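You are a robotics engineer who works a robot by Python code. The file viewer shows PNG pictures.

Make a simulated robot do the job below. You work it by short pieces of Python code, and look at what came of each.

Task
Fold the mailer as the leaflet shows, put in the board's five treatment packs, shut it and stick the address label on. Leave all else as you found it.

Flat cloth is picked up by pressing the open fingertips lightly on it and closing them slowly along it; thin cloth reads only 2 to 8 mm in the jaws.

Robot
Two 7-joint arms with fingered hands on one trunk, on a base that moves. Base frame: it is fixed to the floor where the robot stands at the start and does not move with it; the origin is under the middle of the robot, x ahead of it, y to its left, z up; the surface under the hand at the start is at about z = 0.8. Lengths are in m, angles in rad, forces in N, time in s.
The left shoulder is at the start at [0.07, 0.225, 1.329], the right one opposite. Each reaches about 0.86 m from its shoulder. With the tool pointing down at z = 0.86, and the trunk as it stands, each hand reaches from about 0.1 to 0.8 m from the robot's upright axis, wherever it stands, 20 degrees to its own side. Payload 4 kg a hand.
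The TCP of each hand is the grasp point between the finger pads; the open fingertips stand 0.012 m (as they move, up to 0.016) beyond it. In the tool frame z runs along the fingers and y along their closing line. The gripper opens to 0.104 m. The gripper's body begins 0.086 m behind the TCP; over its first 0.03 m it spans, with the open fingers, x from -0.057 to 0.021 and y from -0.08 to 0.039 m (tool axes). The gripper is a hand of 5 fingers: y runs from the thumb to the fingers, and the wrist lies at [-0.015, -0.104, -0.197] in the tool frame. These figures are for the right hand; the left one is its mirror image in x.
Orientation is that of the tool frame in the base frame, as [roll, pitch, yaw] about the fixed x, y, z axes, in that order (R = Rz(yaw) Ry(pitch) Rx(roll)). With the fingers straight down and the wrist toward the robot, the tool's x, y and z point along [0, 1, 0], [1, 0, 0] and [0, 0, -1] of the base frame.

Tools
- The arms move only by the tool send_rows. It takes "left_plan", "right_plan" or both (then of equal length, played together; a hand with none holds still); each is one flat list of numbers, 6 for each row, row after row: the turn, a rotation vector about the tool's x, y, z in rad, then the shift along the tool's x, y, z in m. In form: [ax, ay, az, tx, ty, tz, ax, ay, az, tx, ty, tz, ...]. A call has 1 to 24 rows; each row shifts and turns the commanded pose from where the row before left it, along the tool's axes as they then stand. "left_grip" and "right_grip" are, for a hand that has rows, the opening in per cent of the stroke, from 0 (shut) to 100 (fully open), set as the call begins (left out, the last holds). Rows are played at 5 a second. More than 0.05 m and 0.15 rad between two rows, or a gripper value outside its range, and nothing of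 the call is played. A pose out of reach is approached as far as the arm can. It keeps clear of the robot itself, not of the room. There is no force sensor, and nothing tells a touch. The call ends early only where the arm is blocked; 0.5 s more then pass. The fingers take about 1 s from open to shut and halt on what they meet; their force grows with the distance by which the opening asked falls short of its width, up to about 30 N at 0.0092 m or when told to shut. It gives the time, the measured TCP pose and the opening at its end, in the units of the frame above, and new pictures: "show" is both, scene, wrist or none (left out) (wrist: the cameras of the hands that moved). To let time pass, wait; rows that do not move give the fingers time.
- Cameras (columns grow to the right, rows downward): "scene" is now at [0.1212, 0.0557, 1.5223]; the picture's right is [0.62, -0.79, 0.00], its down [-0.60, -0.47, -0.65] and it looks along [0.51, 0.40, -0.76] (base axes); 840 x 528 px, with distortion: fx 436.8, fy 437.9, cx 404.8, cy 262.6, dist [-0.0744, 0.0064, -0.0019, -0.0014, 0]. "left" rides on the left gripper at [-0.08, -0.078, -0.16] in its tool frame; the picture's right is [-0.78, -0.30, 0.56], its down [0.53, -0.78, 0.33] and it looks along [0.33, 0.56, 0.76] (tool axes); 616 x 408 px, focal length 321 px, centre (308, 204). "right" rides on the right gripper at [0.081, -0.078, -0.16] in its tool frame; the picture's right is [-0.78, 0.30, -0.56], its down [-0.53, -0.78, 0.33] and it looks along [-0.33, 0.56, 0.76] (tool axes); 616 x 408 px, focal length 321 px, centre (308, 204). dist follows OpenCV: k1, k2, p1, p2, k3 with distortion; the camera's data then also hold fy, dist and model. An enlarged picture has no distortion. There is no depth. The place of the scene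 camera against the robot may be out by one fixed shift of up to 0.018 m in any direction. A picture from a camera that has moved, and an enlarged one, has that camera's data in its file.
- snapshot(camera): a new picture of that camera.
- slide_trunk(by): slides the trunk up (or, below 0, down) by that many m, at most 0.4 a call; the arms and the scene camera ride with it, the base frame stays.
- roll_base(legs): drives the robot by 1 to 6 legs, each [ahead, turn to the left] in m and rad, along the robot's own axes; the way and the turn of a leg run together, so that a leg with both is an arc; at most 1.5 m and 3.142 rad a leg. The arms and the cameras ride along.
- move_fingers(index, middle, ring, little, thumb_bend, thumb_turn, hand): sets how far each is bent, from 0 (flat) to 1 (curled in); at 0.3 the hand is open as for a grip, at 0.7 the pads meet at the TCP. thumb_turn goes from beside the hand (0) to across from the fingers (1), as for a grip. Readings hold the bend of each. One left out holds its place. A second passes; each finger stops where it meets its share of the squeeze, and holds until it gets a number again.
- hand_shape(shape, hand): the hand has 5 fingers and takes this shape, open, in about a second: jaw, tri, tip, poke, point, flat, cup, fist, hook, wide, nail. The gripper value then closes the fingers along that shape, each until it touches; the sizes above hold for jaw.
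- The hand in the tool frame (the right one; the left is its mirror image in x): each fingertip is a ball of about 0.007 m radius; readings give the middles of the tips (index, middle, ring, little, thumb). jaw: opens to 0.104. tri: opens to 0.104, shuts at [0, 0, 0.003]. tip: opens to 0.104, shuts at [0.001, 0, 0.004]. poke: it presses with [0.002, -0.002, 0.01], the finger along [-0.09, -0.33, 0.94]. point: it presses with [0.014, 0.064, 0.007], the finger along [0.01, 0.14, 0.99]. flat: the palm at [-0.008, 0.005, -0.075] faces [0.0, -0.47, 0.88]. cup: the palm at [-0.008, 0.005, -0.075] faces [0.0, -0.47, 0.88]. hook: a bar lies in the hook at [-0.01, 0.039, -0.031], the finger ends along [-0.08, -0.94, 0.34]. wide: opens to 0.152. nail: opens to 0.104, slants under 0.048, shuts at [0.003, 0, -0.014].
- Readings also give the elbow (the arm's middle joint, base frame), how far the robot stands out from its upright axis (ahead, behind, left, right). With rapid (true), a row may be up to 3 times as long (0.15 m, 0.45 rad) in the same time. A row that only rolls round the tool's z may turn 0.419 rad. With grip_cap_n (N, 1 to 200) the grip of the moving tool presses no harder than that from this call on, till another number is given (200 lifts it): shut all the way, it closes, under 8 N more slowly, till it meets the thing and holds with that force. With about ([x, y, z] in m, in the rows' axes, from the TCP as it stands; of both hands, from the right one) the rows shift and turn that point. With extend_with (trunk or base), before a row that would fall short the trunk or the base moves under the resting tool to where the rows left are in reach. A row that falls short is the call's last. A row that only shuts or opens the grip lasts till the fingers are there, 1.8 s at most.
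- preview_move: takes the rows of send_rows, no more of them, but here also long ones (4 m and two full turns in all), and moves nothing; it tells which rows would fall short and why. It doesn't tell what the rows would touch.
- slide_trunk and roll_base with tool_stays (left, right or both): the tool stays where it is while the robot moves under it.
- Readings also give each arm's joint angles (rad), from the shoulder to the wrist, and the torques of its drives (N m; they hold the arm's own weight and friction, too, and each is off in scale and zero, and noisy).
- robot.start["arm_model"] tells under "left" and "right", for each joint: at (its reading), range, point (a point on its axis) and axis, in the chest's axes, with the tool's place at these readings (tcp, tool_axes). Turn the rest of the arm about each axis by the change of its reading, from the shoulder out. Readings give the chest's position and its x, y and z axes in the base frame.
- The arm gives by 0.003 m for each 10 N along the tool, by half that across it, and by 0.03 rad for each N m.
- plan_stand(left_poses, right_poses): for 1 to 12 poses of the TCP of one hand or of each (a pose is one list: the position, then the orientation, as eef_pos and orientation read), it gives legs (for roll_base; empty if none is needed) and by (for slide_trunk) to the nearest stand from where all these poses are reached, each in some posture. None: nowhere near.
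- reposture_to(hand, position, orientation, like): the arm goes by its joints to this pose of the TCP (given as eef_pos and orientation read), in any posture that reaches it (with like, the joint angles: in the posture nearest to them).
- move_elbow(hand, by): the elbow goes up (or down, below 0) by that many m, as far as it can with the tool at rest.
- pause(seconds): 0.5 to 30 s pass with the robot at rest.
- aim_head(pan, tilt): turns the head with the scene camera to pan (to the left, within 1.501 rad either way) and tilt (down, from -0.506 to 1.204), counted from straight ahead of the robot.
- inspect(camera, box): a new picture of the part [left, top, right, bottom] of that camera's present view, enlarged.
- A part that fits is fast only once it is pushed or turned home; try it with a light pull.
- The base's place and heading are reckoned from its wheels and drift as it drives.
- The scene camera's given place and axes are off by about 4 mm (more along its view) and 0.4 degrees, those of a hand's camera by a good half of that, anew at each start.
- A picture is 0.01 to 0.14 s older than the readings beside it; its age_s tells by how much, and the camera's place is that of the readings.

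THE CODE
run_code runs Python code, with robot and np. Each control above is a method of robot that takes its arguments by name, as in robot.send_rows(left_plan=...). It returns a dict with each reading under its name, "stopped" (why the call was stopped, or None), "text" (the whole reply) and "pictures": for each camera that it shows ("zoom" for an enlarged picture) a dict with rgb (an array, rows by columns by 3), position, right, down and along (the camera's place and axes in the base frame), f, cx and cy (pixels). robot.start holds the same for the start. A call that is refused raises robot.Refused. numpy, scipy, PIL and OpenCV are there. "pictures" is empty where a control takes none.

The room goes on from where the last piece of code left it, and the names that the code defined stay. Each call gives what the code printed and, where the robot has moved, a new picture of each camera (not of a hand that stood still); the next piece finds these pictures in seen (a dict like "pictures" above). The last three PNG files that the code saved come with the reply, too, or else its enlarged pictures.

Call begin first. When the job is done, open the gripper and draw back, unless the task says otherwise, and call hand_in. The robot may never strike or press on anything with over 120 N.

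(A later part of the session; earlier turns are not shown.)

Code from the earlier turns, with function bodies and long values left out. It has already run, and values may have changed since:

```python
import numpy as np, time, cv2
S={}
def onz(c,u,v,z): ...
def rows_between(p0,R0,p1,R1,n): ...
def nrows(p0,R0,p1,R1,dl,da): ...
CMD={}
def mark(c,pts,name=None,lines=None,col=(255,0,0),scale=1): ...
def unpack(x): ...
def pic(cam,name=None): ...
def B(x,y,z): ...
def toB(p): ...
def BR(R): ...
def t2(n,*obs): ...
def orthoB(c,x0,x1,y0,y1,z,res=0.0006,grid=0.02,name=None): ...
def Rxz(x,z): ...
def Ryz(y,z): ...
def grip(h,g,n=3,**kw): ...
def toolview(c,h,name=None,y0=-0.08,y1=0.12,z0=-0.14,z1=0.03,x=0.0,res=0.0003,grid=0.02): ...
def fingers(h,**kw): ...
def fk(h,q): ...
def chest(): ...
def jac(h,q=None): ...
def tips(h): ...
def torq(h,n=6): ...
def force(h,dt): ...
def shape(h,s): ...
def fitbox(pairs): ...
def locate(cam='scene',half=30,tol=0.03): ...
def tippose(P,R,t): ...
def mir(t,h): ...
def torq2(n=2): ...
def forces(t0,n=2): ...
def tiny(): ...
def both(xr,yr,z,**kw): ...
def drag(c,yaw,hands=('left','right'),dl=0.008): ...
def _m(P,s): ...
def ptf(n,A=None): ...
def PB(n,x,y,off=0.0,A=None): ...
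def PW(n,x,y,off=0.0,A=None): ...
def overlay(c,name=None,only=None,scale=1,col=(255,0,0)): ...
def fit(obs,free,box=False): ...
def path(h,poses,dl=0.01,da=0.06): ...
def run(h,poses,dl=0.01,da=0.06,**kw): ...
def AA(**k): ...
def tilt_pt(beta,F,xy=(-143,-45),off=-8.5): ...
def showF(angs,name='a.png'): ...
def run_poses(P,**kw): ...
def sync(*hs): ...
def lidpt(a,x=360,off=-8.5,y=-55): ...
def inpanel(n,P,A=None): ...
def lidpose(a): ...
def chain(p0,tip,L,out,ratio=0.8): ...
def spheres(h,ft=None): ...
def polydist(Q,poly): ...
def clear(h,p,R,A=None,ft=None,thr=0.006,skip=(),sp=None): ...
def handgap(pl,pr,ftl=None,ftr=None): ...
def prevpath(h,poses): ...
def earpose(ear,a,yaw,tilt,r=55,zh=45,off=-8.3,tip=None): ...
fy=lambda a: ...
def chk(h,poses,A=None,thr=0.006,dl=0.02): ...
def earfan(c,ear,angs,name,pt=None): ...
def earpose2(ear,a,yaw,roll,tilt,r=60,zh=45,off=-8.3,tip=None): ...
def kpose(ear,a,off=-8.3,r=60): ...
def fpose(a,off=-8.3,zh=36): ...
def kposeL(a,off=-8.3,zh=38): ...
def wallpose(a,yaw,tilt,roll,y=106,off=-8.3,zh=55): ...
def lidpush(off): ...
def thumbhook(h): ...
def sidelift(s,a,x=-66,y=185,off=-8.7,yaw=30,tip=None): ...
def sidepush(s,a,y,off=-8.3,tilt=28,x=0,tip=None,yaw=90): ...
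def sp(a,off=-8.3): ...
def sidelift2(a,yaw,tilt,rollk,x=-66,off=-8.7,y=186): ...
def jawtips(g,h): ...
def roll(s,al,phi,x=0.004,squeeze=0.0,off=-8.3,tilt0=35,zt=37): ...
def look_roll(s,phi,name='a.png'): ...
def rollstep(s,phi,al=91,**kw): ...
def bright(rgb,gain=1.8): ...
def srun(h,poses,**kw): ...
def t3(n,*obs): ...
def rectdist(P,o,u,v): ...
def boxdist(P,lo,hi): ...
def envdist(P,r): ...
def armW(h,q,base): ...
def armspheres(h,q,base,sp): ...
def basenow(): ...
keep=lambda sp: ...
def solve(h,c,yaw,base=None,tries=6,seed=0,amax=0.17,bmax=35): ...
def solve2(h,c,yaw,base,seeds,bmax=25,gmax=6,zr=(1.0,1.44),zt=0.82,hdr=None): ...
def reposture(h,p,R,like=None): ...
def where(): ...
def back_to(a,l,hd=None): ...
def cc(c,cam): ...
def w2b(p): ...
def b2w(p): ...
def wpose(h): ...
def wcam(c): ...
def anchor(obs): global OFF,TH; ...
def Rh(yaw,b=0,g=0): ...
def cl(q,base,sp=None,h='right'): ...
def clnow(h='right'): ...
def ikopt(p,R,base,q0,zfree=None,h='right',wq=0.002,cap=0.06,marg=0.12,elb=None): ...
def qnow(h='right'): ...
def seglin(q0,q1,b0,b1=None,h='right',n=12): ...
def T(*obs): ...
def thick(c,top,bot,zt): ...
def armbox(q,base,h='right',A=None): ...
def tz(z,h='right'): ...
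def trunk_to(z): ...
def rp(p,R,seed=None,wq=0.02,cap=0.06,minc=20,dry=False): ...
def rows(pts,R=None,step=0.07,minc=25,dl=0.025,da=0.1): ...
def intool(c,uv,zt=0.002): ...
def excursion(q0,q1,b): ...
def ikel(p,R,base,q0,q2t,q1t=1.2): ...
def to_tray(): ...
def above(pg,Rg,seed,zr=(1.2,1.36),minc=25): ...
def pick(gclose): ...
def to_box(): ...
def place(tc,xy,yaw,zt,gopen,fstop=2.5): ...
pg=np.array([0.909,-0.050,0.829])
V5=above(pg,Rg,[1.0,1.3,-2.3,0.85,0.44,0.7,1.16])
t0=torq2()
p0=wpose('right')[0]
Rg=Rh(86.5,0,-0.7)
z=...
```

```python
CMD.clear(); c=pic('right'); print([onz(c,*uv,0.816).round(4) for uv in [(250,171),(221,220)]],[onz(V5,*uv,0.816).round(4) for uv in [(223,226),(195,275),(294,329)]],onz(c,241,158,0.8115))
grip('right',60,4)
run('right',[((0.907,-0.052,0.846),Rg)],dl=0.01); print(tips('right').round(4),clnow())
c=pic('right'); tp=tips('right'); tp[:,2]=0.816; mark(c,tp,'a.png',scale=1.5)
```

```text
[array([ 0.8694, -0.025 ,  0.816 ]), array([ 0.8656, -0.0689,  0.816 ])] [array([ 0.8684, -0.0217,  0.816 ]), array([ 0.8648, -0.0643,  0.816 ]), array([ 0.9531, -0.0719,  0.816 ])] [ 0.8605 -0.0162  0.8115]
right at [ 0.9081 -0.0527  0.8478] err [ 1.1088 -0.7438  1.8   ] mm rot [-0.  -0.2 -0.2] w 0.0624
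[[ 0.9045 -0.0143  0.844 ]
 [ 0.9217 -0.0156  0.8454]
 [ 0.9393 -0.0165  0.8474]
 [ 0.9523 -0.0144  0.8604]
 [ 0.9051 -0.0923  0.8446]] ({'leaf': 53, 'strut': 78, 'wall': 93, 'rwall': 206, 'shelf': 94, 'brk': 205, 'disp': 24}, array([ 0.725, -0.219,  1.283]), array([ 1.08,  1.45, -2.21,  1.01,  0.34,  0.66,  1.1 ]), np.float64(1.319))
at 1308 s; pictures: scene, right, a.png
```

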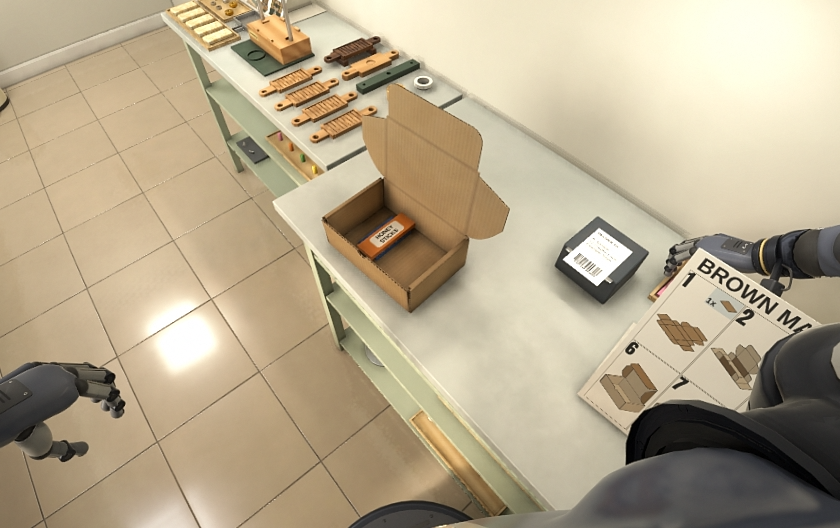

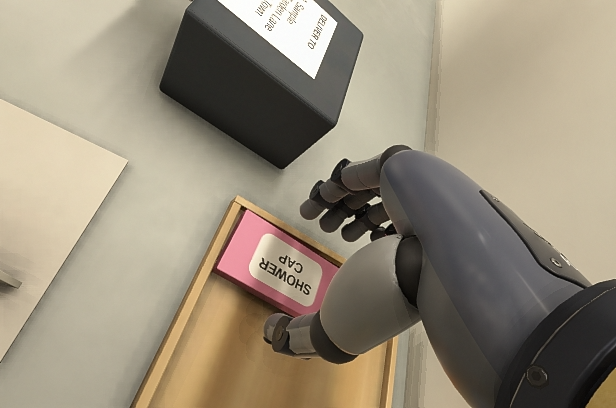

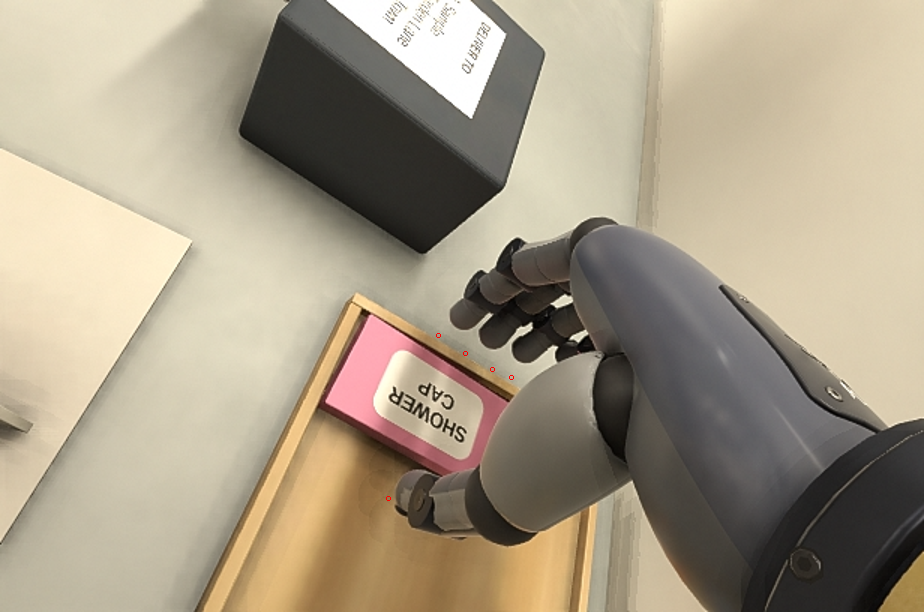

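```python
run('right',[((0.906,-0.055,0.832),Rg)],dl=0.006); t0=torq2()
for z in (0.826,0.8245,0.823,0.822):
    run('right',[((0.906,-0.055,z),Rg)],dl=0.003,verbose=False); f=forces(t0)['right']; print(z,wpose('right')[0],f,tips('right')[:,2].round(4))
    if f[2]>1.8: break
z+=0.0008
run('right',[((0.906,-0.055,z),Rg),((0.9055,-0.073,z),Rg)],dl=0.003); print(forces(t0)['right'])
pic('right','a.png');
```

```text
right at [ 0.9063 -0.0548  0.8324] err [0.2946 0.2145 0.4   ] mm rot [-0.  -0.2 -0.2] w 0.0624
0.826 [ 0.9072 -0.0549  0.8274] [ 0.4  0.7 -0.6] [0.8236 0.825  0.827  0.84   0.8242]
0.8245 [ 0.9066 -0.0555  0.8254] [ 0.2  0.9 -0.7] [0.8216 0.823  0.825  0.838  0.8222]
0.823 [ 0.9067 -0.0554  0.8249] [0.6 1.2 0.9] [0.8212 0.8225 0.8245 0.8375 0.8217]
0.822 [ 0.9071 -0.0544  0.8251] [0.9 0.5 2.4] [0.8215 0.8228 0.8249 0.8378 0.8218]
right at [ 0.9058 -0.0729  0.8231] err [0.3076 0.089  0.3   ] mm rot [ 0.  -0.1 -0.3] w 0.0632
[ 0.6  1.6 -2. ]
at 1320 s; pictures: scene, right, a.png
```

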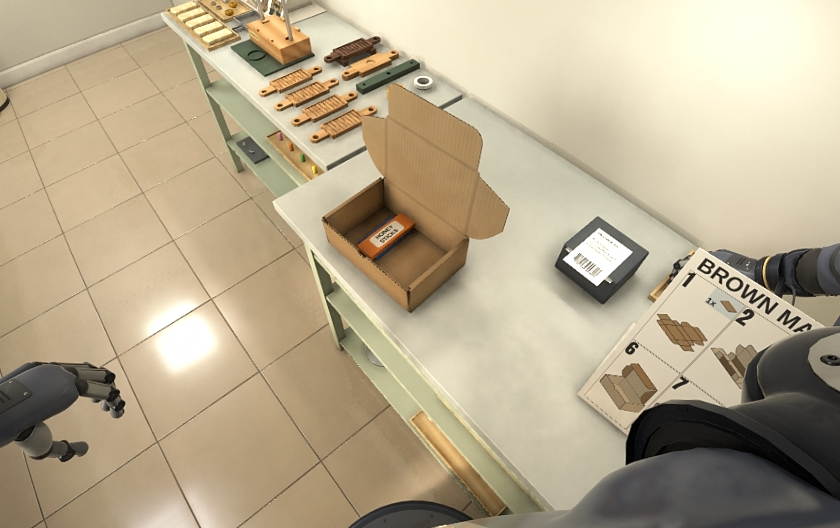

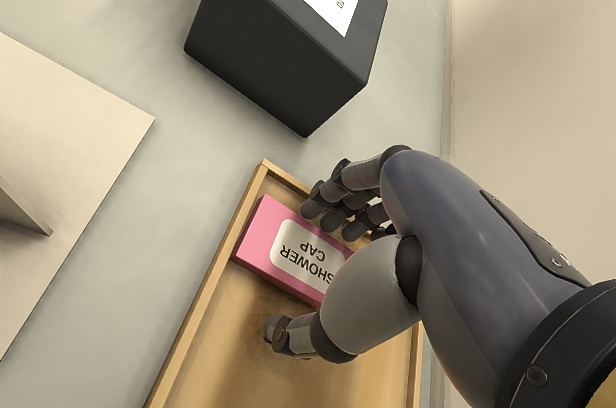

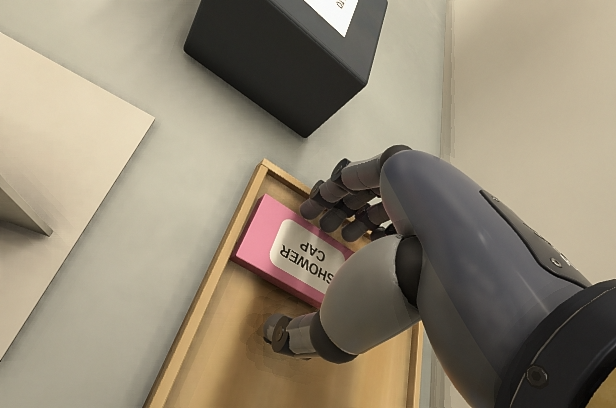

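```python
run('right',[((0.9055,-0.080,0.8215),Rg),((0.9055,-0.088,0.8185),Rg),((0.9055,-0.084,0.8185),Rg)],dl=0.003); print(forces(t0)['right'],tips('right').round(4))
grip('right',26,8,grip_cap_n=12); print(S['right_gripper_width'],wpose('right')[0],tips('right')[:,2].round(4))
run('right',[((0.909,-0.084,0.8195),Rg)],dl=0.003)
print(tz(0.85),S['right_gripper_width'],clnow()[0])
```

```text
right at [ 0.9069 -0.084   0.8185] err [ 1.3644  0.0308 -0.    ] mm rot [ 0.  -0.1 -0.3] w 0.0632
[ 1.2  3.  -3.4] [[ 0.9036 -0.0457  0.8151]
 [ 0.9207 -0.047   0.8164]
 [ 0.9384 -0.0479  0.8184]
 [ 0.9513 -0.0459  0.8314]
 [ 0.9041 -0.1237  0.8156]]
0.0388 [ 0.9071 -0.0842  0.8188] [0.8157 0.8151 0.8194 0.8317 0.8157]
right at [ 0.9092 -0.0833  0.8198] err [0.1976 0.7494 0.3   ] mm rot [ 0.  -0.1 -0.3] w 0.0388
[ 0.9097 -0.0833  0.8498] 0.0388 {'leaf': 55, 'strut': 82, 'wall': 90, 'rwall': 212, 'shelf': 90, 'brk': 200, 'disp': 61}
at 1327 s; pictures: scene, right, left
```

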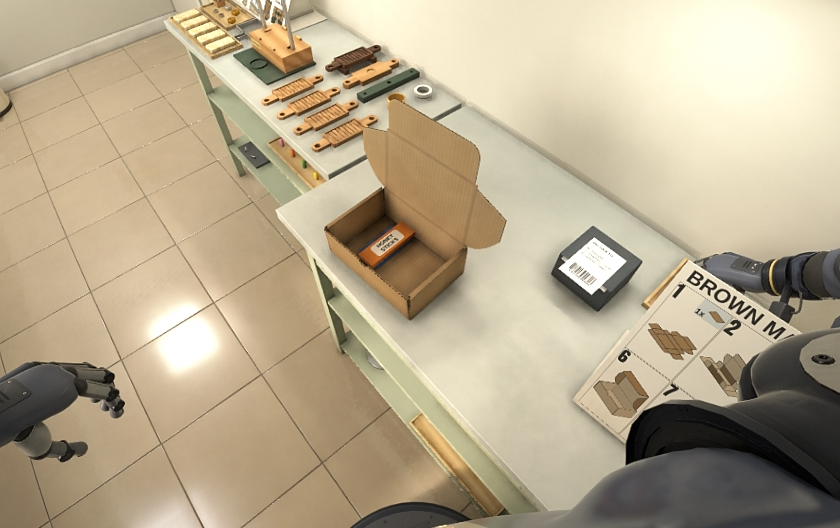

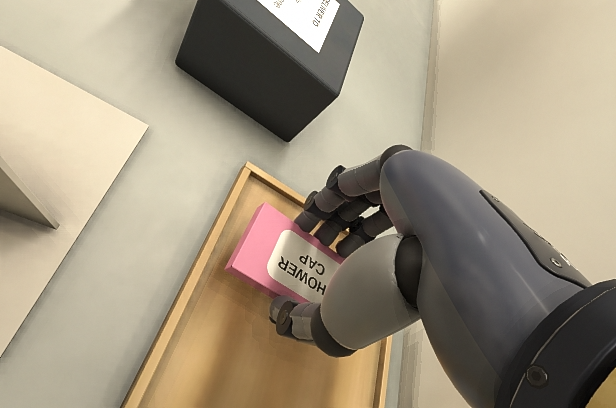

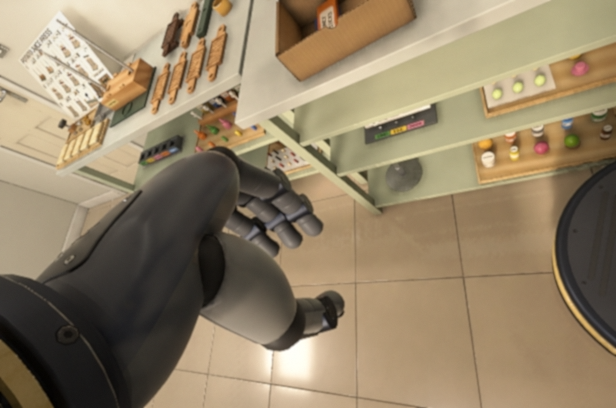

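```python
c=pic('right'); print(intool(c,(265,202)),intool(c,(229,266)))
fl,fr=intool(c,(265,202)),intool(c,(229,266)); tc=(fl+fr)/2-[0.0445,0,0.002]
trunk_to(1.36); print(wpose('right')[0])
rows([(0.905,-0.10,0.93)],Rh(86))
to_box()
c=pic('right'); print(intool(c,(265,202)))
place(tc,(0.003,0.036),91,0.8365,52)
```

```text
[0.0386 0.0187 0.002 ] [ 0.0411 -0.0259  0.002 ]
[ 0.9091 -0.0844  0.8645]
[ 0.9056 -0.0989  0.929 ] {'leaf': 42, 'strut': 121, 'wall': 94, 'rwall': 155, 'shelf': 56, 'brk': 153, 'disp': 99} [ 0.71  -0.27   1.352] [ 1.03  1.63 -2.06  1.13  0.12  0.68  1.2 ] 1.36 {} 0.0392
right [ 0.9    -0.1251  0.9893] [1.035, 1.826, -1.888, 1.276, -0.176, 0.716, 1.405] [ 0.6877 -0.3184  1.3872]
    {'leaf': 82, 'strut': 158, 'wall': 99, 'rwall': 110, 'shelf': 44, 'brk': 122, 'disp': 154}
[0.861  0.0907 0.9999] {'leaf': 82, 'strut': 182, 'wall': 139, 'rwall': 185, 'shelf': 52, 'brk': 199, 'disp': 104} [ 0.719 -0.241  1.346] [ 0.87  1.55 -1.37  1.42 -0.95  0.55  2.27] 1.361 {} 0.0387
[0.6202 0.1103 0.9989] {'leaf': 108, 'strut': 169, 'wall': 292, 'rwall': 280, 'shelf': 52, 'brk': 303, 'disp': 143} [ 0.71  -0.096  1.479] [-0.81  2.22 -0.2   2.23 -0.47 -0.46  2.34] 1.359 {} 0.039
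[0.6215 0.1102 0.9993] ({'leaf': 109, 'strut': 170, 'wall': 279, 'rwall': 189, 'shelf': 45, 'brk': 200, 'disp': 145}, array([ 0.725, -0.24 ,  1.367]), array([-0.67,  1.63, -0.  ,  2.22,  0.57, -0.5 ,  0.91]), np.float64(1.362))
right [0.5354 0.1902 0.9601] [1.121, 1.161, -1.808, 2.154, 0.367, -0.787, 1.19] [ 0.7267 -0.1278  1.2908]
    {'leaf': 139, 'strut': 199, 'wall': 274, 'rwall': 280, 'shelf': 84, 'brk': 265, 'disp': 192}
right [0.5494 0.3899 0.94  ] [1.232, 0.66, -1.751, 1.429, 0.827, -0.642, 0.846] [0.6706 0.0268 1.2653]
    {'leaf': 159, 'strut': 241, 'wall': 330, 'rwall': 280, 'shelf': 141, 'brk': 421, 'disp': 278}
0.0383
[0.0406 0.0193 0.002 ]
clear right {} | every row is in reach
[0.5628 0.4291 0.9187] {'leaf': 170, 'strut': 251, 'wall': 354, 'rwall': 280, 'shelf': 163, 'brk': 457, 'disp': 272} [0.649 0.058 1.259] [ 1.24  0.55 -1.8   1.14  1.16 -0.46  0.44] 1.361 {'T:fore': 34} 0.0396
[0.5625 0.4305 0.847 ] {'leaf': 159, 'strut': 229, 'wall': 389, 'rwall': 280, 'shelf': 219, 'brk': 485, 'disp': 226} [0.612 0.067 1.213] [ 1.1   0.42 -1.78  0.89  1.28 -0.33  0.25] 1.361 {'T:fore': 33, 'Lid:fore': 37, 'Dr:fore': 45} 0.0396
0.8405 [0.5618 0.4294 0.8408] [-0.2 -1.   1.4]
0.8385 [0.563  0.4302 0.8393] [-0.1 -0.3  2.2]
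0.8365 [0.5628 0.4297 0.8381] [-0.1 -0.5  3.5]
[0.555  0.4282 0.94  ] {'leaf': 178, 'strut': 260, 'wall': 349, 'rwall': 280, 'shelf': 152, 'brk': 452, 'disp': 289} [0.65  0.055 1.271] [ 1.28  0.56 -1.8   1.22  1.12 -0.5   0.51] 1.361 {} 0.0543
at 1361 s; pictures: scene, right, left, a.png
```

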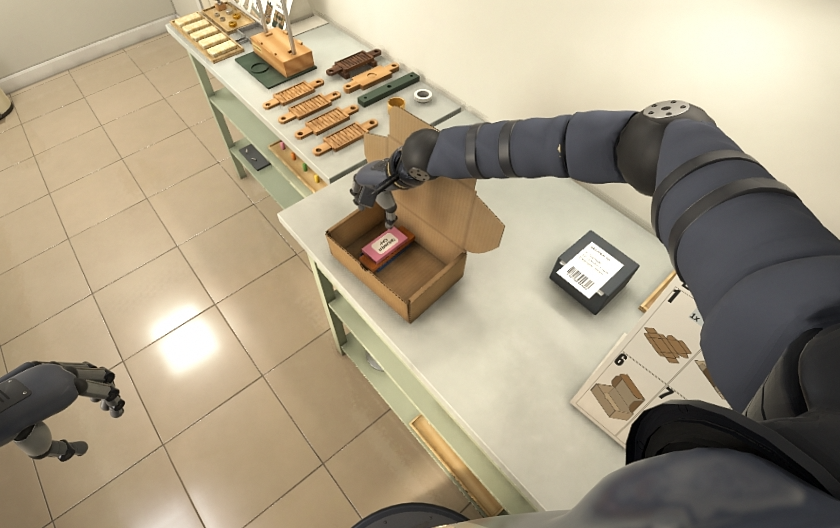

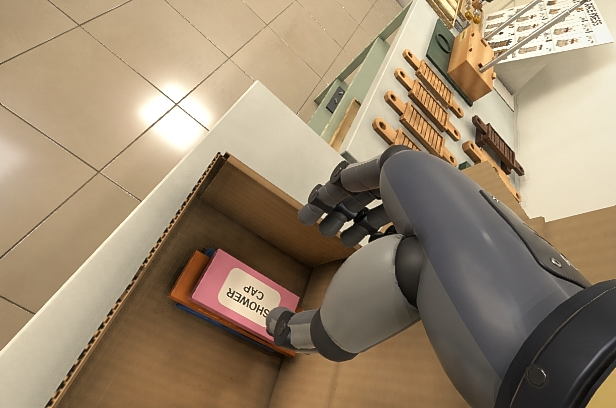

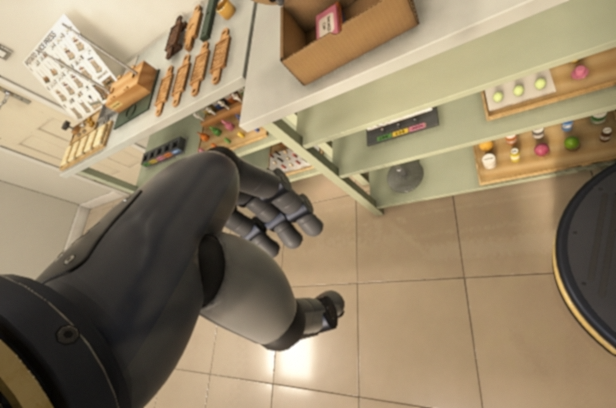

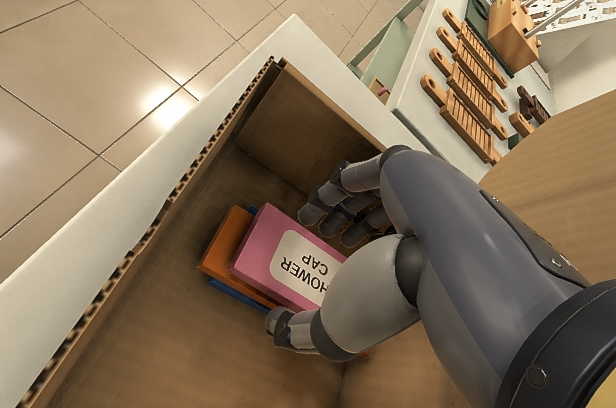

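```python
b=basenow()
pgG=np.array([0.897,-0.324,0.819]); pgY=np.array([0.967,-0.339,0.819])
seeds=[[0.74,1.49,-2.3,0.89,2.45,-0.75,1.86],[0.74,1.49,-2.3,0.89,2.45-np.pi,0.75,1.86-np.pi],[0.67,1.53,-2.3,0.9,-1.82,-0.27,-1.75],[0.67,1.53,-2.3,0.9,1.2,0.25,1.4],[0.86,1.52,-2.3,0.77,0.73,1.09,0.85]]
for nm,pg_,yaws in [('green',pgG,(-87,93)),('yellow',pgY,(12,-78))]:
  for yaw in yaws:
    for be,ga in ((0,0),(10,0),(-10,0),(0,6)):
      got=[]
      for sd in seeds:
        q,bb,e=ikopt(pg_,Rh(yaw,be,ga),b,sd,zfree=(1.1,1.40),marg=0.15)
        if e<1e-3 and not any(np.abs(q-g).max()<0.3 for g in got):
            got.append(q); print(nm,yaw,be,ga,q.round(2),round(bb[3],3),cl(q,bb),armW('right',q,bb)[2][3].round(2))
```

```text
green -87 0 0 [ 0.91  1.36 -2.42  1.    1.85 -0.73  2.43] 1.348 {'leaf': 32, 'strut': 56, 'wall': 57, 'rwall': 106, 'shelf': 91, 'brk': 209, 'disp': 235} [ 0.72 -0.21  1.29]
green -87 0 0 [ 0.91  1.36 -2.42  1.   -1.29  0.73 -0.71] 1.348 {'leaf': 32, 'strut': 56, 'wall': 57, 'rwall': 106, 'shelf': 91, 'brk': 209, 'disp': 235} [ 0.72 -0.21  1.29]
green -87 0 0 [ 0.06  1.63 -1.29  1.24 -1.57  0.91 -0.64] 1.279 {'leaf': 27, 'strut': 56, 'wall': 57, 'rwall': 106, 'shelf': 101, 'brk': 196, 'disp': 235} [ 0.72 -0.26  1.28]
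green -87 0 0 [-0.94  2.14 -0.95  1.46  2.54 -0.49  2.05] 1.179 {'leaf': 28, 'strut': 56, 'wall': 57, 'rwall': 106, 'shelf': 107, 'brk': 254, 'disp': 235} [ 0.72 -0.12  1.27]
green -87 10 0 [ 0.82  1.3  -2.42  1.04  1.6  -0.58  2.85] 1.376 {'leaf': 11, 'strut': 51, 'wall': 87, 'rwall': 106, 'shelf': 85, 'brk': 217, 'disp': 234} [ 0.72 -0.2   1.3 ]
green -87 10 0 [ 0.85  1.33 -2.42  1.08 -1.59  0.61 -0.28] 1.367 {'leaf': 12, 'strut': 51, 'wall': 87, 'rwall': 106, 'shelf': 84, 'brk': 213, 'disp': 234} [ 0.72 -0.21  1.3 ]
green -87 10 0 [ 1.91  2.23 -2.03  1.66 -2.4   1.7  -0.85] 1.135 {'leaf': -31, 'strut': -7, 'wall': 87, 'rwall': 21, 'shelf': 325, 'brk': 313, 'disp': 234} [ 0.6  -0.41  1.06]
green -87 10 0 [ 0.9   1.62 -2.14  1.33  1.28 -0.84  2.85] 1.297 {'leaf': 8, 'strut': 51, 'wall': 87, 'rwall': 106, 'shelf': 98, 'brk': 197, 'disp': 234} [ 0.71 -0.27  1.29]
green -87 10 0 [-1.    2.26 -1.02  1.63  2.57 -0.23  2.2 ] 1.16 {'leaf': 4, 'strut': 51, 'wall': 87, 'rwall': 106, 'shelf': 120, 'brk': 282, 'disp': 234} [ 0.71 -0.08  1.26]
green -87 -10 0 [ 0.97  1.38 -2.42  0.89  2.03 -0.92  2.11] 1.321 {'leaf': 44, 'strut': 62, 'wall': 28, 'rwall': 106, 'shelf': 108, 'brk': 210, 'disp': 234} [ 0.72 -0.21  1.26]
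green -87 -10 0 [ 0.97  1.38 -2.42  0.89 -1.11  0.92 -1.03] 1.321 {'leaf': 44, 'strut': 62, 'wall': 28, 'rwall': 106, 'shelf': 108, 'brk': 210, 'disp': 234} [ 0.72 -0.21  1.26]
green -87 -10 0 [-0.78  1.86 -0.73  1.21  2.15 -0.88  2.08] 1.22 {'leaf': 46, 'strut': 62, 'wall': 28, 'rwall': 106, 'shelf': 104, 'brk': 212, 'disp': 234} [ 0.73 -0.2   1.27]
green -87 0 6 [ 0.88  1.39 -2.42  0.99  2.   -0.63  2.3 ] 1.352 {'leaf': 37, 'strut': 54, 'wall': 56, 'rwall': 104, 'shelf': 85, 'brk': 199, 'disp': 258} [ 0.72 -0.22  1.29]
green -87 0 6 [ 0.88  1.39 -2.42  0.99 -1.14  0.63 -0.85] 1.352 {'leaf': 37, 'strut': 54, 'wall': 56, 'rwall': 104, 'shelf': 86, 'brk': 199, 'disp': 258} [ 0.72 -0.22  1.29]
green -87 0 6 [-0.64  2.   -1.03  1.43  2.31 -0.54  2.11] 1.195 {'leaf': 35, 'strut': 54, 'wall': 56, 'rwall': 104, 'shelf': 92, 'brk': 217, 'disp': 258} [ 0.72 -0.18  1.29]
green 93 0 0 [ 0.67  1.68 -2.42  0.77  0.74  1.35  0.7 ] 1.185 {'leaf': 12, 'strut': 62, 'wall': 95, 'rwall': 10, 'shelf': 178, 'brk': 210, 'disp': 301} [ 0.7  -0.29  1.19]
green 93 0 0 [ 0.61  1.66 -2.42  0.76 -2.34 -1.37 -2.46] 1.19 {'leaf': 12, 'strut': 62, 'wall': 95, 'rwall': 10, 'shelf': 178, 'brk': 209, 'disp': 301} [ 0.71 -0.28  1.19]
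green 93 10 0 [ 0.85  1.71 -2.42  0.59  0.46  1.57  0.99] 1.128 {'leaf': -15, 'strut': 69, 'wall': 61, 'rwall': 12, 'shelf': 229, 'brk': 232, 'disp': 301} [ 0.7  -0.3   1.14]
green 93 10 0 [ 0.66  1.66 -2.42  0.57 -2.5  -1.6  -2.2 ] 1.134 {'leaf': -14, 'strut': 70, 'wall': 61, 'rwall': 12, 'shelf': 227, 'brk': 232, 'disp': 301} [ 0.71 -0.29  1.14]
green 93 -10 0 [ 0.77  1.77 -2.42  0.96  0.76  1.15  0.47] 1.203 {'leaf': 11, 'strut': 29, 'wall': 119, 'rwall': 8, 'shelf': 155, 'brk': 206, 'disp': 301} [ 0.69 -0.31  1.23]
green 93 -10 0 [ 0.68  1.75 -2.38  0.96 -2.31 -1.17 -2.69] 1.204 {'leaf': 12, 'strut': 29, 'wall': 119, 'rwall': 8, 'shelf': 153, 'brk': 204, 'disp': 301} [ 0.7  -0.3   1.23]
green 93 0 6 [ 0.55  1.62 -2.33  0.79  0.73  1.22  0.69] 1.225 {'leaf': 26, 'strut': 65, 'wall': 96, 'rwall': 31, 'shelf': 155, 'brk': 195, 'disp': 300} [ 0.71 -0.28  1.22]
green 93 0 6 [ 0.53  1.59 -2.35  0.77 -2.36 -1.23 -2.46] 1.231 {'leaf': 26, 'strut': 65, 'wall': 96, 'rwall': 31, 'shelf': 155, 'brk': 196, 'disp': 300} [ 0.71 -0.27  1.22]
yellow 12 0 0 [ 0.62  1.53 -2.42  0.97  1.68  0.51  1.13] 1.29 {'leaf': 17, 'strut': 93, 'wall': 32, 'rwall': 62, 'shelf': 117, 'brk': 192, 'disp': 295} [ 0.71 -0.26  1.26]
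yellow 12 0 0 [ 0.62  1.53 -2.42  0.97 -1.46 -0.51 -2.01] 1.29 {'leaf': 17, 'strut': 93, 'wall': 32, 'rwall': 62, 'shelf': 117, 'brk': 192, 'disp': 295} [ 0.71 -0.26  1.26]
yellow 12 10 0 [ 0.51  1.54 -2.42  0.91  1.56  0.73  1.42] 1.261 {'leaf': 13, 'strut': 90, 'wall': 32, 'rwall': 28, 'shelf': 140, 'brk': 201, 'disp': 327} [ 0.71 -0.27  1.23]
yellow 12 10 0 [ 0.51  1.54 -2.42  0.91 -1.58 -0.73 -1.72] 1.261 {'leaf': 13, 'strut': 90, 'wall': 32, 'rwall': 28, 'shelf': 140, 'brk': 201, 'disp': 327} [ 0.71 -0.27  1.23]
yellow 12 -10 0 [ 0.69  1.49 -2.42  1.02  2.08  0.35  0.62] 1.315 {'leaf': 18, 'strut': 91, 'wall': 33, 'rwall': 95, 'shelf': 104, 'brk': 191, 'disp': 263} [ 0.72 -0.25  1.28]
yellow 12 -10 0 [ 0.69  1.49 -2.42  1.02 -1.06 -0.35 -2.52] 1.315 {'leaf': 18, 'strut': 91, 'wall': 33, 'rwall': 95, 'shelf': 104, 'brk': 191, 'disp': 263} [ 0.72 -0.25  1.28]
yellow 12 0 6 [ 0.63  1.52 -2.42  0.89  1.33  0.47  1.48] 1.292 {'leaf': 31, 'strut': 109, 'wall': 31, 'rwall': 66, 'shelf': 119, 'brk': 187, 'disp': 294} [ 0.71 -0.26  1.26]
yellow 12 0 6 [ 0.63  1.52 -2.42  0.89 -1.81 -0.47 -1.66] 1.292 {'leaf': 31, 'strut': 109, 'wall': 31, 'rwall': 66, 'shelf': 119, 'brk': 187, 'disp': 294} [ 0.71 -0.26  1.26]
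yellow -78 0 0 [ 0.95  1.4  -2.42  0.81  1.94 -0.74  2.07] 1.3 {'leaf': 45, 'strut': 127, 'wall': 2, 'rwall': 85, 'shelf': 123, 'brk': 208, 'disp': 254} [ 0.72 -0.22  1.25]
yellow -78 0 0 [ 0.95  1.4  -2.42  0.81 -1.2   0.74 -1.07] 1.3 {'leaf': 45, 'strut': 127, 'wall': 2, 'rwall': 85, 'shelf': 123, 'brk': 208, 'disp': 254} [ 0.72 -0.22  1.25]
yellow -78 0 0 [ 1.46  1.69 -2.42  1.03 -1.72  1.02 -1.  ] 1.234 {'leaf': 29, 'strut': 111, 'wall': 2, 'rwall': 85, 'shelf': 155, 'brk': 206, 'disp': 254} [ 0.7  -0.29  1.22]
yellow -78 0 0 [-0.72  1.83 -0.8   1.11  2.04 -0.71  2.06] 1.204 {'leaf': 46, 'strut': 128, 'wall': 2, 'rwall': 85, 'shelf': 120, 'brk': 209, 'disp': 254} [ 0.73 -0.21  1.25]
yellow -78 10 0 [ 0.88  1.38 -2.42  0.91  1.7  -0.55  2.47] 1.325 {'leaf': 36, 'strut': 113, 'wall': 32, 'rwall': 85, 'shelf': 108, 'brk': 207, 'disp': 256} [ 0.72 -0.22  1.27]
yellow -78 10 0 [ 0.88  1.38 -2.42  0.91 -1.44  0.55 -0.67] 1.325 {'leaf': 36, 'strut': 113, 'wall': 32, 'rwall': 85, 'shelf': 108, 'brk': 207, 'disp': 256} [ 0.72 -0.22  1.27]
yellow -78 10 0 [ 0.51  1.46 -1.87  0.95  1.51 -0.64  2.49] 1.317 {'leaf': 34, 'strut': 112, 'wall': 32, 'rwall': 85, 'shelf': 112, 'brk': 201, 'disp': 256} [ 0.72 -0.24  1.26]
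yellow -78 10 0 [-0.56  1.82 -0.95  1.25  1.69 -0.56  2.48] 1.216 {'leaf': 36, 'strut': 113, 'wall': 32, 'rwall': 85, 'shelf': 106, 'brk': 205, 'disp': 256} [ 0.72 -0.22  1.27]
yellow -78 -10 0 [ 1.03  1.4  -2.42  0.68  2.04 -0.98  1.79] 1.262 {'leaf': 40, 'strut': 125, 'wall': -26, 'rwall': 86, 'shelf': 151, 'brk': 218, 'disp': 253} [ 0.73 -0.21  1.21]
yellow -78 -10 0 [ 1.03  1.4  -2.42  0.68 -1.1   0.98 -1.35] 1.262 {'leaf': 40, 'strut': 125, 'wall': -26, 'rwall': 86, 'shelf': 151, 'brk': 218, 'disp': 253} [ 0.73 -0.21  1.21]
yellow -78 -10 0 [ 0.51  1.11 -2.42  0.19 -0.48  1.02 -1.58] 1.317 {'leaf': 10, 'strut': 94, 'wall': -26, 'rwall': 86, 'shelf': 201, 'brk': 252, 'disp': 253} [ 0.7  -0.19  1.17]
yellow -78 -10 0 [ 2.81  2.12 -2.15  1.03  0.13 -1.86  1.37] 1.131 {'leaf': -43, 'strut': -43, 'wall': -26, 'rwall': 86, 'shelf': 336, 'brk': 291, 'disp': 253} [ 0.66 -0.29  0.98]
yellow -78 0 6 [ 0.93  1.43 -2.42  0.79  2.14 -0.69  1.89] 1.299 {'leaf': 50, 'strut': 127, 'wall': -2, 'rwall': 84, 'shelf': 121, 'brk': 199, 'disp': 277} [ 0.72 -0.23  1.25]
yellow -78 0 6 [ 0.93  1.43 -2.42  0.79 -1.    0.69 -1.25] 1.299 {'leaf': 50, 'strut': 127, 'wall': -2, 'rwall': 84, 'shelf': 121, 'brk': 199, 'disp': 277} [ 0.72 -0.23  1.25]
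at 1361 s; pictures: none, as the robot has not moved
```

```python
def trace(q,wps,b,step=0.05,show=True):
    p0,R0,_=armW('right',q,b); out=[]
    for p1,yaw in wps:
        R1=Rh(yaw) if np.isscalar(yaw) else yaw; qs=q.copy(); mx=0
        for pp,RR in rows_between(p0,R0,np.array(p1),R1,nrows(p0,R0,np.array(p1),R1,step,0.3)):
            q1,_,e=ikopt(pp,RR,b,q,wq=0.02,cap=0.045,marg=0.1); mx=max(mx,np.abs(q1-q).max()); q=q1
        if show: print(p1,yaw if np.isscalar(yaw) else '',q.round(2),round(e,4),'jump',round(mx,2),armW('right',q,b)[2][3].round(2),seglin(qs,q,b),excursion(qs,q,b)[2],armbox(q,b))
        p0,R0=np.array(p1),R1; out.append((np.array(p1),R1,q.copy()))
    return out
b=basenow(); b[3]=1.36
G_in=trace(np.array([1.0,1.83,-1.85,1.28,-0.18,0.72,1.42]),[((0.90,-0.15,0.99),30),((0.90,-0.20,0.97),-30),((0.90,-0.27,0.93),-87),((0.897,-0.324,0.88),-87)],b)
print()
G_out=trace(G_in[-1][2],[((0.90,-0.22,0.97),-60),((0.90,-0.10,1.0),-10),((0.86,0.08,1.0),0),((0.70,0.10,1.0),0),((0.57,0.15,0.98),0),((0.565,0.35,0.95),3)],b)
```

```text
(0.9, -0.15, 0.99) 30 [ 0.73  1.96 -1.73  1.7   0.18 -0.14  1.89] 0.0 jump 0.22 [ 0.67 -0.33  1.44] {'leaf': 71, 'strut': 126, 'wall': 84, 'rwall': 99, 'shelf': 43, 'brk': 120, 'disp': 142, 'box': 999, 'zmin': np.float64(0.99)} 1 {}
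(0.9, -0.2, 0.97) -30 [ 0.72  1.86 -1.66  1.75  0.78 -0.86  2.24] 0.0 jump 0.2 [ 0.69 -0.31  1.41] {'leaf': 50, 'strut': 118, 'wall': 84, 'rwall': 99, 'shelf': 57, 'brk': 169, 'disp': 180, 'box': 999, 'zmin': np.float64(0.97)} 3 {}
(0.9, -0.27, 0.93) -87 [ 0.75  1.66 -1.72  1.33  1.43 -1.14  2.55] 0.0 jump 0.19 [ 0.71 -0.27  1.37] {'leaf': 50, 'strut': 105, 'wall': 54, 'rwall': 117, 'shelf': 52, 'brk': 170, 'disp': 216, 'box': 999, 'zmin': np.float64(0.93)} 0 {}
(0.897, -0.324, 0.88) -87 [ 0.62  1.57 -1.86  1.18  1.56 -0.9   2.5 ] 0.0 jump 0.12 [ 0.72 -0.26  1.34] {'leaf': 62, 'strut': 81, 'wall': 54, 'rwall': 106, 'shelf': 53, 'brk': 170, 'disp': 252, 'box': 999, 'zmin': np.float64(0.88)} 0 {}

(0.9, -0.22, 0.97) -60 [ 0.73  1.78 -1.6   1.62  1.1  -1.12  2.41] 0.0 jump 0.21 [ 0.7 -0.3  1.4] {'leaf': 62, 'strut': 81, 'wall': 57, 'rwall': 106, 'shelf': 52, 'brk': 173, 'disp': 220, 'box': 999, 'zmin': np.float64(0.88)} 3 {}
(0.9, -0.1, 1.0) -10 [ 0.74  1.82 -1.48  1.82  0.73 -0.89  1.96] 0.0 jump 0.18 [ 0.69 -0.3   1.41] {'leaf': 66, 'strut': 127, 'wall': 103, 'rwall': 125, 'shelf': 52, 'brk': 183, 'disp': 158, 'box': 999, 'zmin': np.float64(0.97)} 2 {}
(0.86, 0.08, 1.0) 0 [ 0.88  1.44 -1.32  1.75  0.71 -1.22  1.8 ] 0.0 jump 0.11 [ 0.73 -0.22  1.32] {'leaf': 51, 'strut': 124, 'wall': 109, 'rwall': 125, 'shelf': 54, 'brk': 196, 'disp': 98, 'box': 999, 'zmin': np.float64(0.992)} 0 {}
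(0.7, 0.1, 1.0) 0 [ 0.86  1.3  -1.35  2.15  0.6  -1.63  2.16] 0.0 jump 0.12 [ 0.73 -0.18  1.29] {'leaf': 66, 'strut': 142, 'wall': 147, 'rwall': 210, 'shelf': 62, 'brk': 207, 'disp': 96, 'box': 999, 'zmin': np.float64(0.993)} 1 {}
(0.57, 0.15, 0.98) 0 [ 1.04  0.89 -1.61  2.14  0.65 -1.91  2.49] 0.0 jump 0.23 [ 0.7  -0.06  1.25] {'leaf': 73, 'strut': 142, 'wall': 275, 'rwall': 247, 'shelf': 84, 'brk': 231, 'disp': 100, 'box': 999, 'zmin': np.float64(0.979)} 2 {}
(0.565, 0.35, 0.95) 3 [ 1.15  0.42 -1.58  1.35  0.68 -1.67  2.17] 0.0 jump 0.19 [0.62 0.07 1.23] {'leaf': 122, 'strut': 196, 'wall': 301, 'rwall': 280, 'shelf': 137, 'brk': 344, 'disp': 153, 'box': 17, 'zmin': np.float64(0.95)} 0 {}
at 1361 s; pictures: none, as the robot has not moved
```

```python
R2=[((0.54,0.17,0.97),45,[1.1,1.0,-1.7,2.15,0.6,-1.4,1.8]),((0.70,0.10,1.0),15,[0.9,1.35,-1.4,2.15,0.6,-1.45,1.95]),((0.86,0.07,1.0),0,[0.88,1.44,-1.32,1.75,0.71,-1.22,1.8]),((0.90,-0.10,1.0),-10,[0.74,1.82,-1.48,1.82,0.73,-0.89,1.96]),((0.90,-0.22,0.97),-60,[0.73,1.78,-1.6,1.62,1.1,-1.12,2.41])]
grip('right',98,4)
rp((0.545,0.36,0.96),Rh(88),cap=0.04)
for p,yw,sd in R2: rp(p,Rh(yw),seed=sd,cap=0.045)
pg=np.array([0.897,-0.324,0.819]); Rg=Rh(-87,-3,0)
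V6=above(pg+[0,0,0],Rg,[0.8,1.45,-2.2,1.0,1.8,-0.75,2.43],zr=(1.2,1.30))
```

```text
right [0.545  0.3599 0.9593] [1.183, 0.764, -1.653, 1.602, 0.756, -0.737, 0.866] [ 0.6905 -0.0054  1.2624]
    {'leaf': 146, 'strut': 226, 'wall': 314, 'rwall': 280, 'shelf': 131, 'brk': 387, 'disp': 254}
right [0.5399 0.1707 0.9691] [0.969, 1.019, -1.653, 2.262, 0.298, -1.491, 1.859] [ 0.7151 -0.1003  1.2491]
    {'leaf': 127, 'strut': 191, 'wall': 288, 'rwall': 280, 'shelf': 125, 'brk': 303, 'disp': 168}
right [0.7    0.1    0.9998] [0.883, 1.389, -1.426, 2.194, 0.515, -1.431, 1.972] [ 0.7264 -0.2011  1.3102]
    {'leaf': 69, 'strut': 161, 'wall': 274, 'rwall': 225, 'shelf': 69, 'brk': 215, 'disp': 105}
right [0.8604 0.0694 1.0008] [0.876, 1.477, -1.34, 1.773, 0.705, -1.201, 1.813] [ 0.7237 -0.2251  1.3312]
    {'leaf': 72, 'strut': 169, 'wall': 127, 'rwall': 202, 'shelf': 58, 'brk': 204, 'disp': 106}
right [ 0.8987 -0.1001  0.9993] [0.719, 1.826, -1.473, 1.822, 0.728, -0.885, 1.977] [ 0.6921 -0.3013  1.4097]
    {'leaf': 67, 'strut': 115, 'wall': 90, 'rwall': 126, 'shelf': 55, 'brk': 201, 'disp': 159}
right [ 0.8985 -0.2211  0.9694] [0.688, 1.784, -1.564, 1.616, 1.11, -1.114, 2.416] [ 0.6983 -0.2926  1.4006]
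    {'leaf': 69, 'strut': 127, 'wall': 102, 'rwall': 134, 'shelf': 50, 'brk': 183, 'disp': 211}
grasp [ 1.11  1.54 -2.37  1.12  1.66 -0.92  2.39] 1.3 0.0 {'leaf': 33, 'strut': 58, 'wall': 48, 'rwall': 106, 'shelf': 102, 'brk': 198, 'disp': 235}
right [ 0.8962 -0.3245  0.8779] [0.684, 1.541, -1.923, 1.115, 1.639, -0.929, 2.391] [ 0.7157 -0.2526  1.3333]
    {'leaf': 68, 'strut': 84, 'wall': 47, 'rwall': 87, 'shelf': 62, 'brk': 172, 'disp': 268}
at grasp {'leaf': 34, 'strut': 59, 'wall': 47, 'rwall': 104, 'shelf': 102, 'brk': 196, 'disp': 236}
at 1377 s; pictures: scene, right, a.png
```

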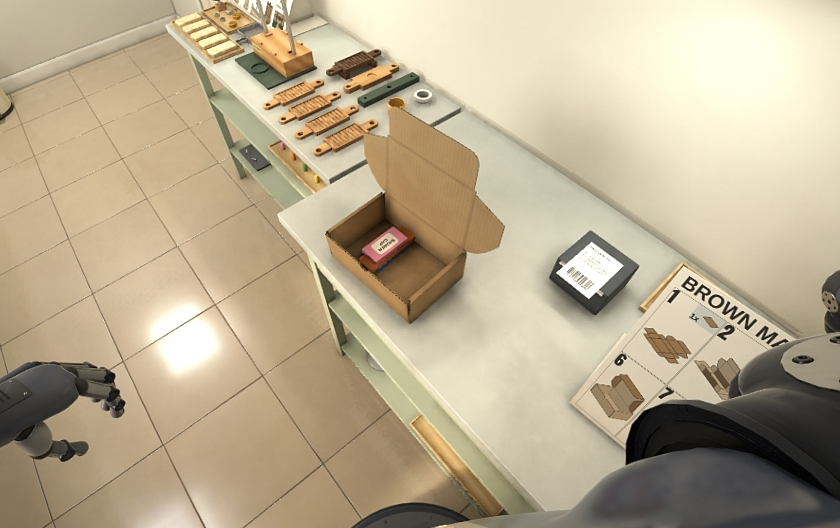

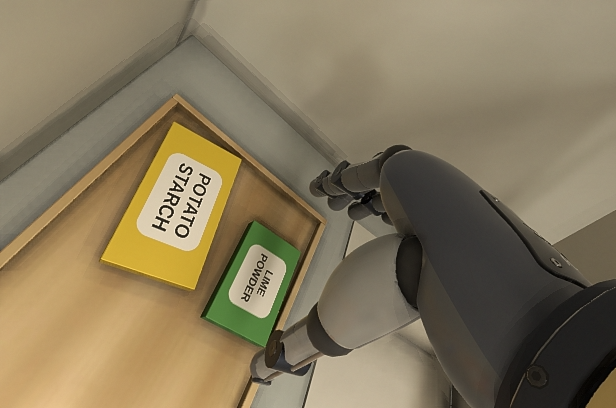

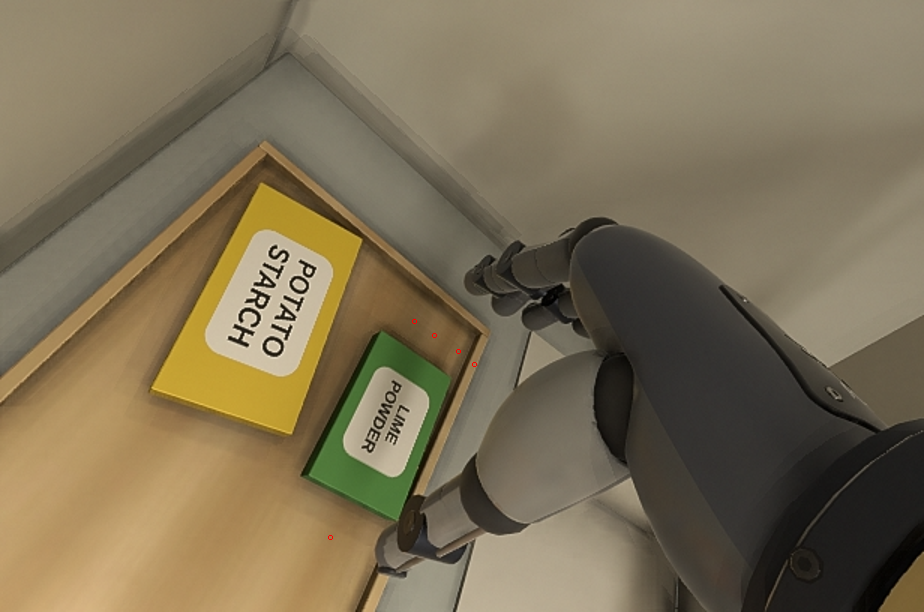

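```python
c=V6
def pts(c,uvs,z): return np.array([onz(c,*uv,z)[:2] for uv in uvs]).round(4)
G=pts(c,[(254,220),(301,252),(266,347),(206,318)],0.816); print('green',G,G.mean(0),[np.linalg.norm(G[i]-G[(i+1)%4]).round(4) for i in range(4)])
Y=pts(c,[(174,122),(241,158),(195,287),(103,259)],0.816); print('yellow',Y,Y.mean(0),[np.linalg.norm(Y[i]-Y[(i+1)%4]).round(4) for i in range(4)])
print('rim outer',pts(c,[(175,94),(327,221),(0,253),(250,408)],0.812),'wall corner',pts(c,[(191,35),(0,185),(340,175)],0.80))
print(tips('right').round(4))
```

```text
green [[ 0.9187 -0.3636]
 [ 0.8685 -0.3657]
 [ 0.865  -0.2861]
 [ 0.9147 -0.2833]] [ 0.8917 -0.3247] [np.float64(0.0502), np.float64(0.0797), np.float64(0.0498), np.float64(0.0804)]
yellow [[ 1.0097 -0.3902]
 [ 0.9545 -0.4034]
 [ 0.9317 -0.2965]
 [ 0.9865 -0.2837]] [ 0.9706 -0.3435] [np.float64(0.0568), np.float64(0.1093), np.float64(0.0563), np.float64(0.109)]
rim outer [[ 1.0235 -0.4144]
 [ 0.8532 -0.4127]
 [ 1.026  -0.2631]
 [ 0.8565 -0.2491]] wall corner [[ 1.0515 -0.4885]
 [ 1.0532 -0.2941]
 [ 0.852  -0.4843]]
[[ 0.9039 -0.3816  0.8746]
 [ 0.8893 -0.382   0.8744]
 [ 0.871  -0.3836  0.8802]
 [ 0.8572 -0.3832  0.8995]
 [ 0.8929 -0.2665  0.8769]]
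at 1377 s; pictures: none, as the robot has not moved
```

```python
pick(60)
```

```text
0.8205 [ 0.8968 -0.3246  0.8216] [ 0.3 -0.3 -2. ] [0.818  0.8178 0.8236 0.8429 0.8203]
0.8185 [ 0.8973 -0.3239  0.8185] [-0.   0.1 -1. ] [0.8151 0.8149 0.8207 0.84   0.8174]
({'leaf': 32, 'strut': 59, 'wall': 48, 'rwall': 89, 'shelf': 105, 'brk': 199, 'disp': 234}, array([ 0.719, -0.251,  1.274]), array([ 0.64,  1.54, -1.88,  1.11,  1.64, -0.93,  2.39]), np.float64(1.301))
0.077 [ 0.8972 -0.3239  0.8186] [0.8138 0.815  0.8208 0.8336 0.8154]
[ 0.8973 -0.3232  0.8498] 0.0771 {'leaf': 53, 'strut': 70, 'wall': 46, 'rwall': 93, 'shelf': 80, 'brk': 183, 'disp': 250}
at 1386 s; pictures: scene, right, left
```

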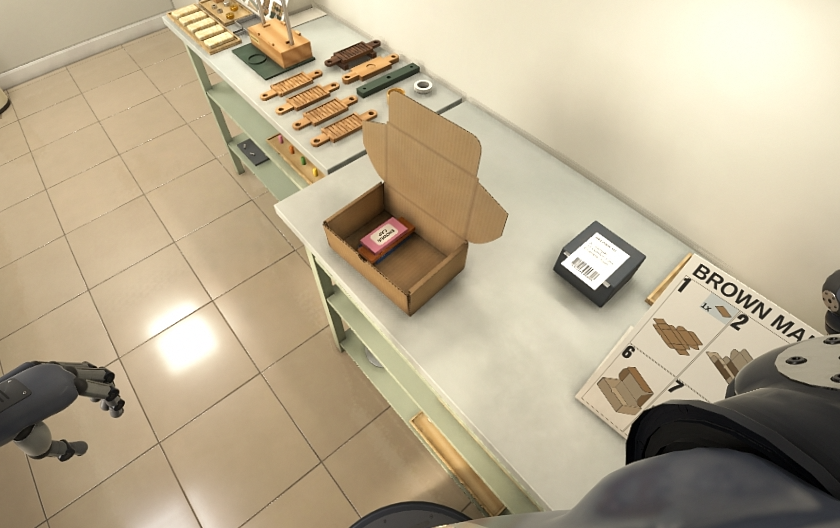

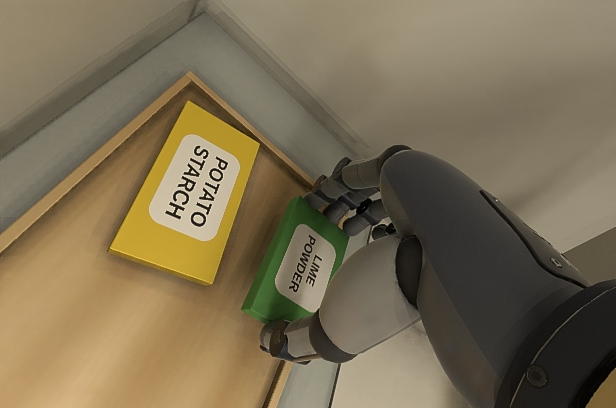

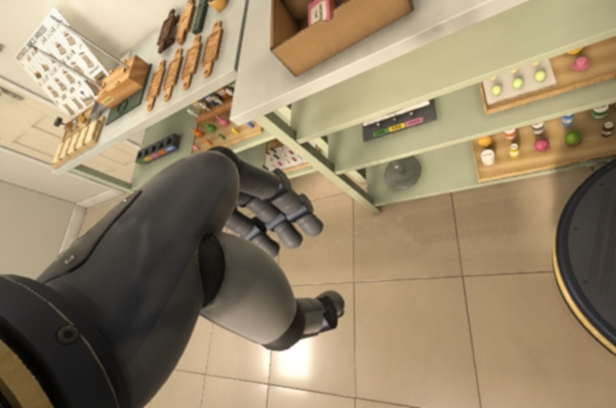

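```python
trunk_to(1.36)
for p,yw,sd in R2[::-1]: rp(p,Rh(yw if yw<40 else 30,-3),seed=sd,cap=0.045)
print(S['right_gripper_width'])
for yw in (0,15,25):
  for x in (-0.008,-0.003):
    print(yw,x,{k:v for k,v in clear('right',B(x,-0.036,0.015),BR(Rh(yw,-3)),ft=jawtips(84,'right'),thr=0.012).items() if k[:4] not in('base','tabl')})
```

```text
right [ 0.9009 -0.2192  0.9694] [0.759, 1.763, -1.604, 1.578, 1.141, -1.157, 2.342] [ 0.7013 -0.2923  1.3916]
    {'leaf': 75, 'strut': 132, 'wall': 96, 'rwall': 135, 'shelf': 50, 'brk': 182, 'disp': 216}
right [ 0.8996 -0.1001  1.0009] [0.747, 1.796, -1.473, 1.805, 0.757, -0.953, 1.902] [ 0.6947 -0.2975  1.4044]
    {'leaf': 67, 'strut': 124, 'wall': 95, 'rwall': 130, 'shelf': 55, 'brk': 200, 'disp': 158}
right [0.8609 0.07   0.9986] [0.838, 1.442, -1.283, 1.751, 0.709, -1.265, 1.775] [ 0.7263 -0.2144  1.3277]
    {'leaf': 77, 'strut': 175, 'wall': 132, 'rwall': 210, 'shelf': 62, 'brk': 208, 'disp': 104}
right [0.6998 0.0996 0.9999] [0.771, 1.347, -1.293, 2.176, 0.517, -1.504, 1.918] [ 0.7266 -0.1954  1.3007]
    {'leaf': 74, 'strut': 155, 'wall': 276, 'rwall': 231, 'shelf': 79, 'brk': 221, 'disp': 104}
right [0.5399 0.169  0.9705] [1.077, 0.883, -1.74, 2.197, 0.449, -1.712, 2.103] [ 0.7037 -0.0519  1.2504]
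    {'leaf': 129, 'strut': 200, 'wall': 300, 'rwall': 280, 'shelf': 132, 'brk': 347, 'disp': 174}
0.0745
0 -0.008 {'F:th2': 3, 'F:th3': 4, 'F:th1': 7, 'F:thT': 9}
0 -0.003 {'F:th2': 8, 'F:th3': 9, 'K:mid1': 12, 'K:mid2': 12, 'F:th1': 12}
15 -0.008 {'F:th2': 3, 'F:th3': 4, 'F:th1': 6, 'F:thT': 11}
15 -0.003 {'F:th2': 8, 'F:th3': 9, 'K:ring2': 9, 'K:ring3': 10, 'F:th1': 11, 'K:mid2': 11, 'K:mid1': 11, 'K:mid3': 12, 'K:litT': 12, 'K:ring1': 12, 'K:lit3': 12}
25 -0.008 {'F:th2': 5, 'F:th3': 6, 'F:th1': 7}
25 -0.003 {'K:litT': 8, 'K:ring2': 8, 'K:lit3': 8, 'K:ring3': 9, 'K:lit2': 9, 'F:th2': 10, 'K:ring1': 11, 'F:th3': 11}
at 1394 s; pictures: scene, right, left
```

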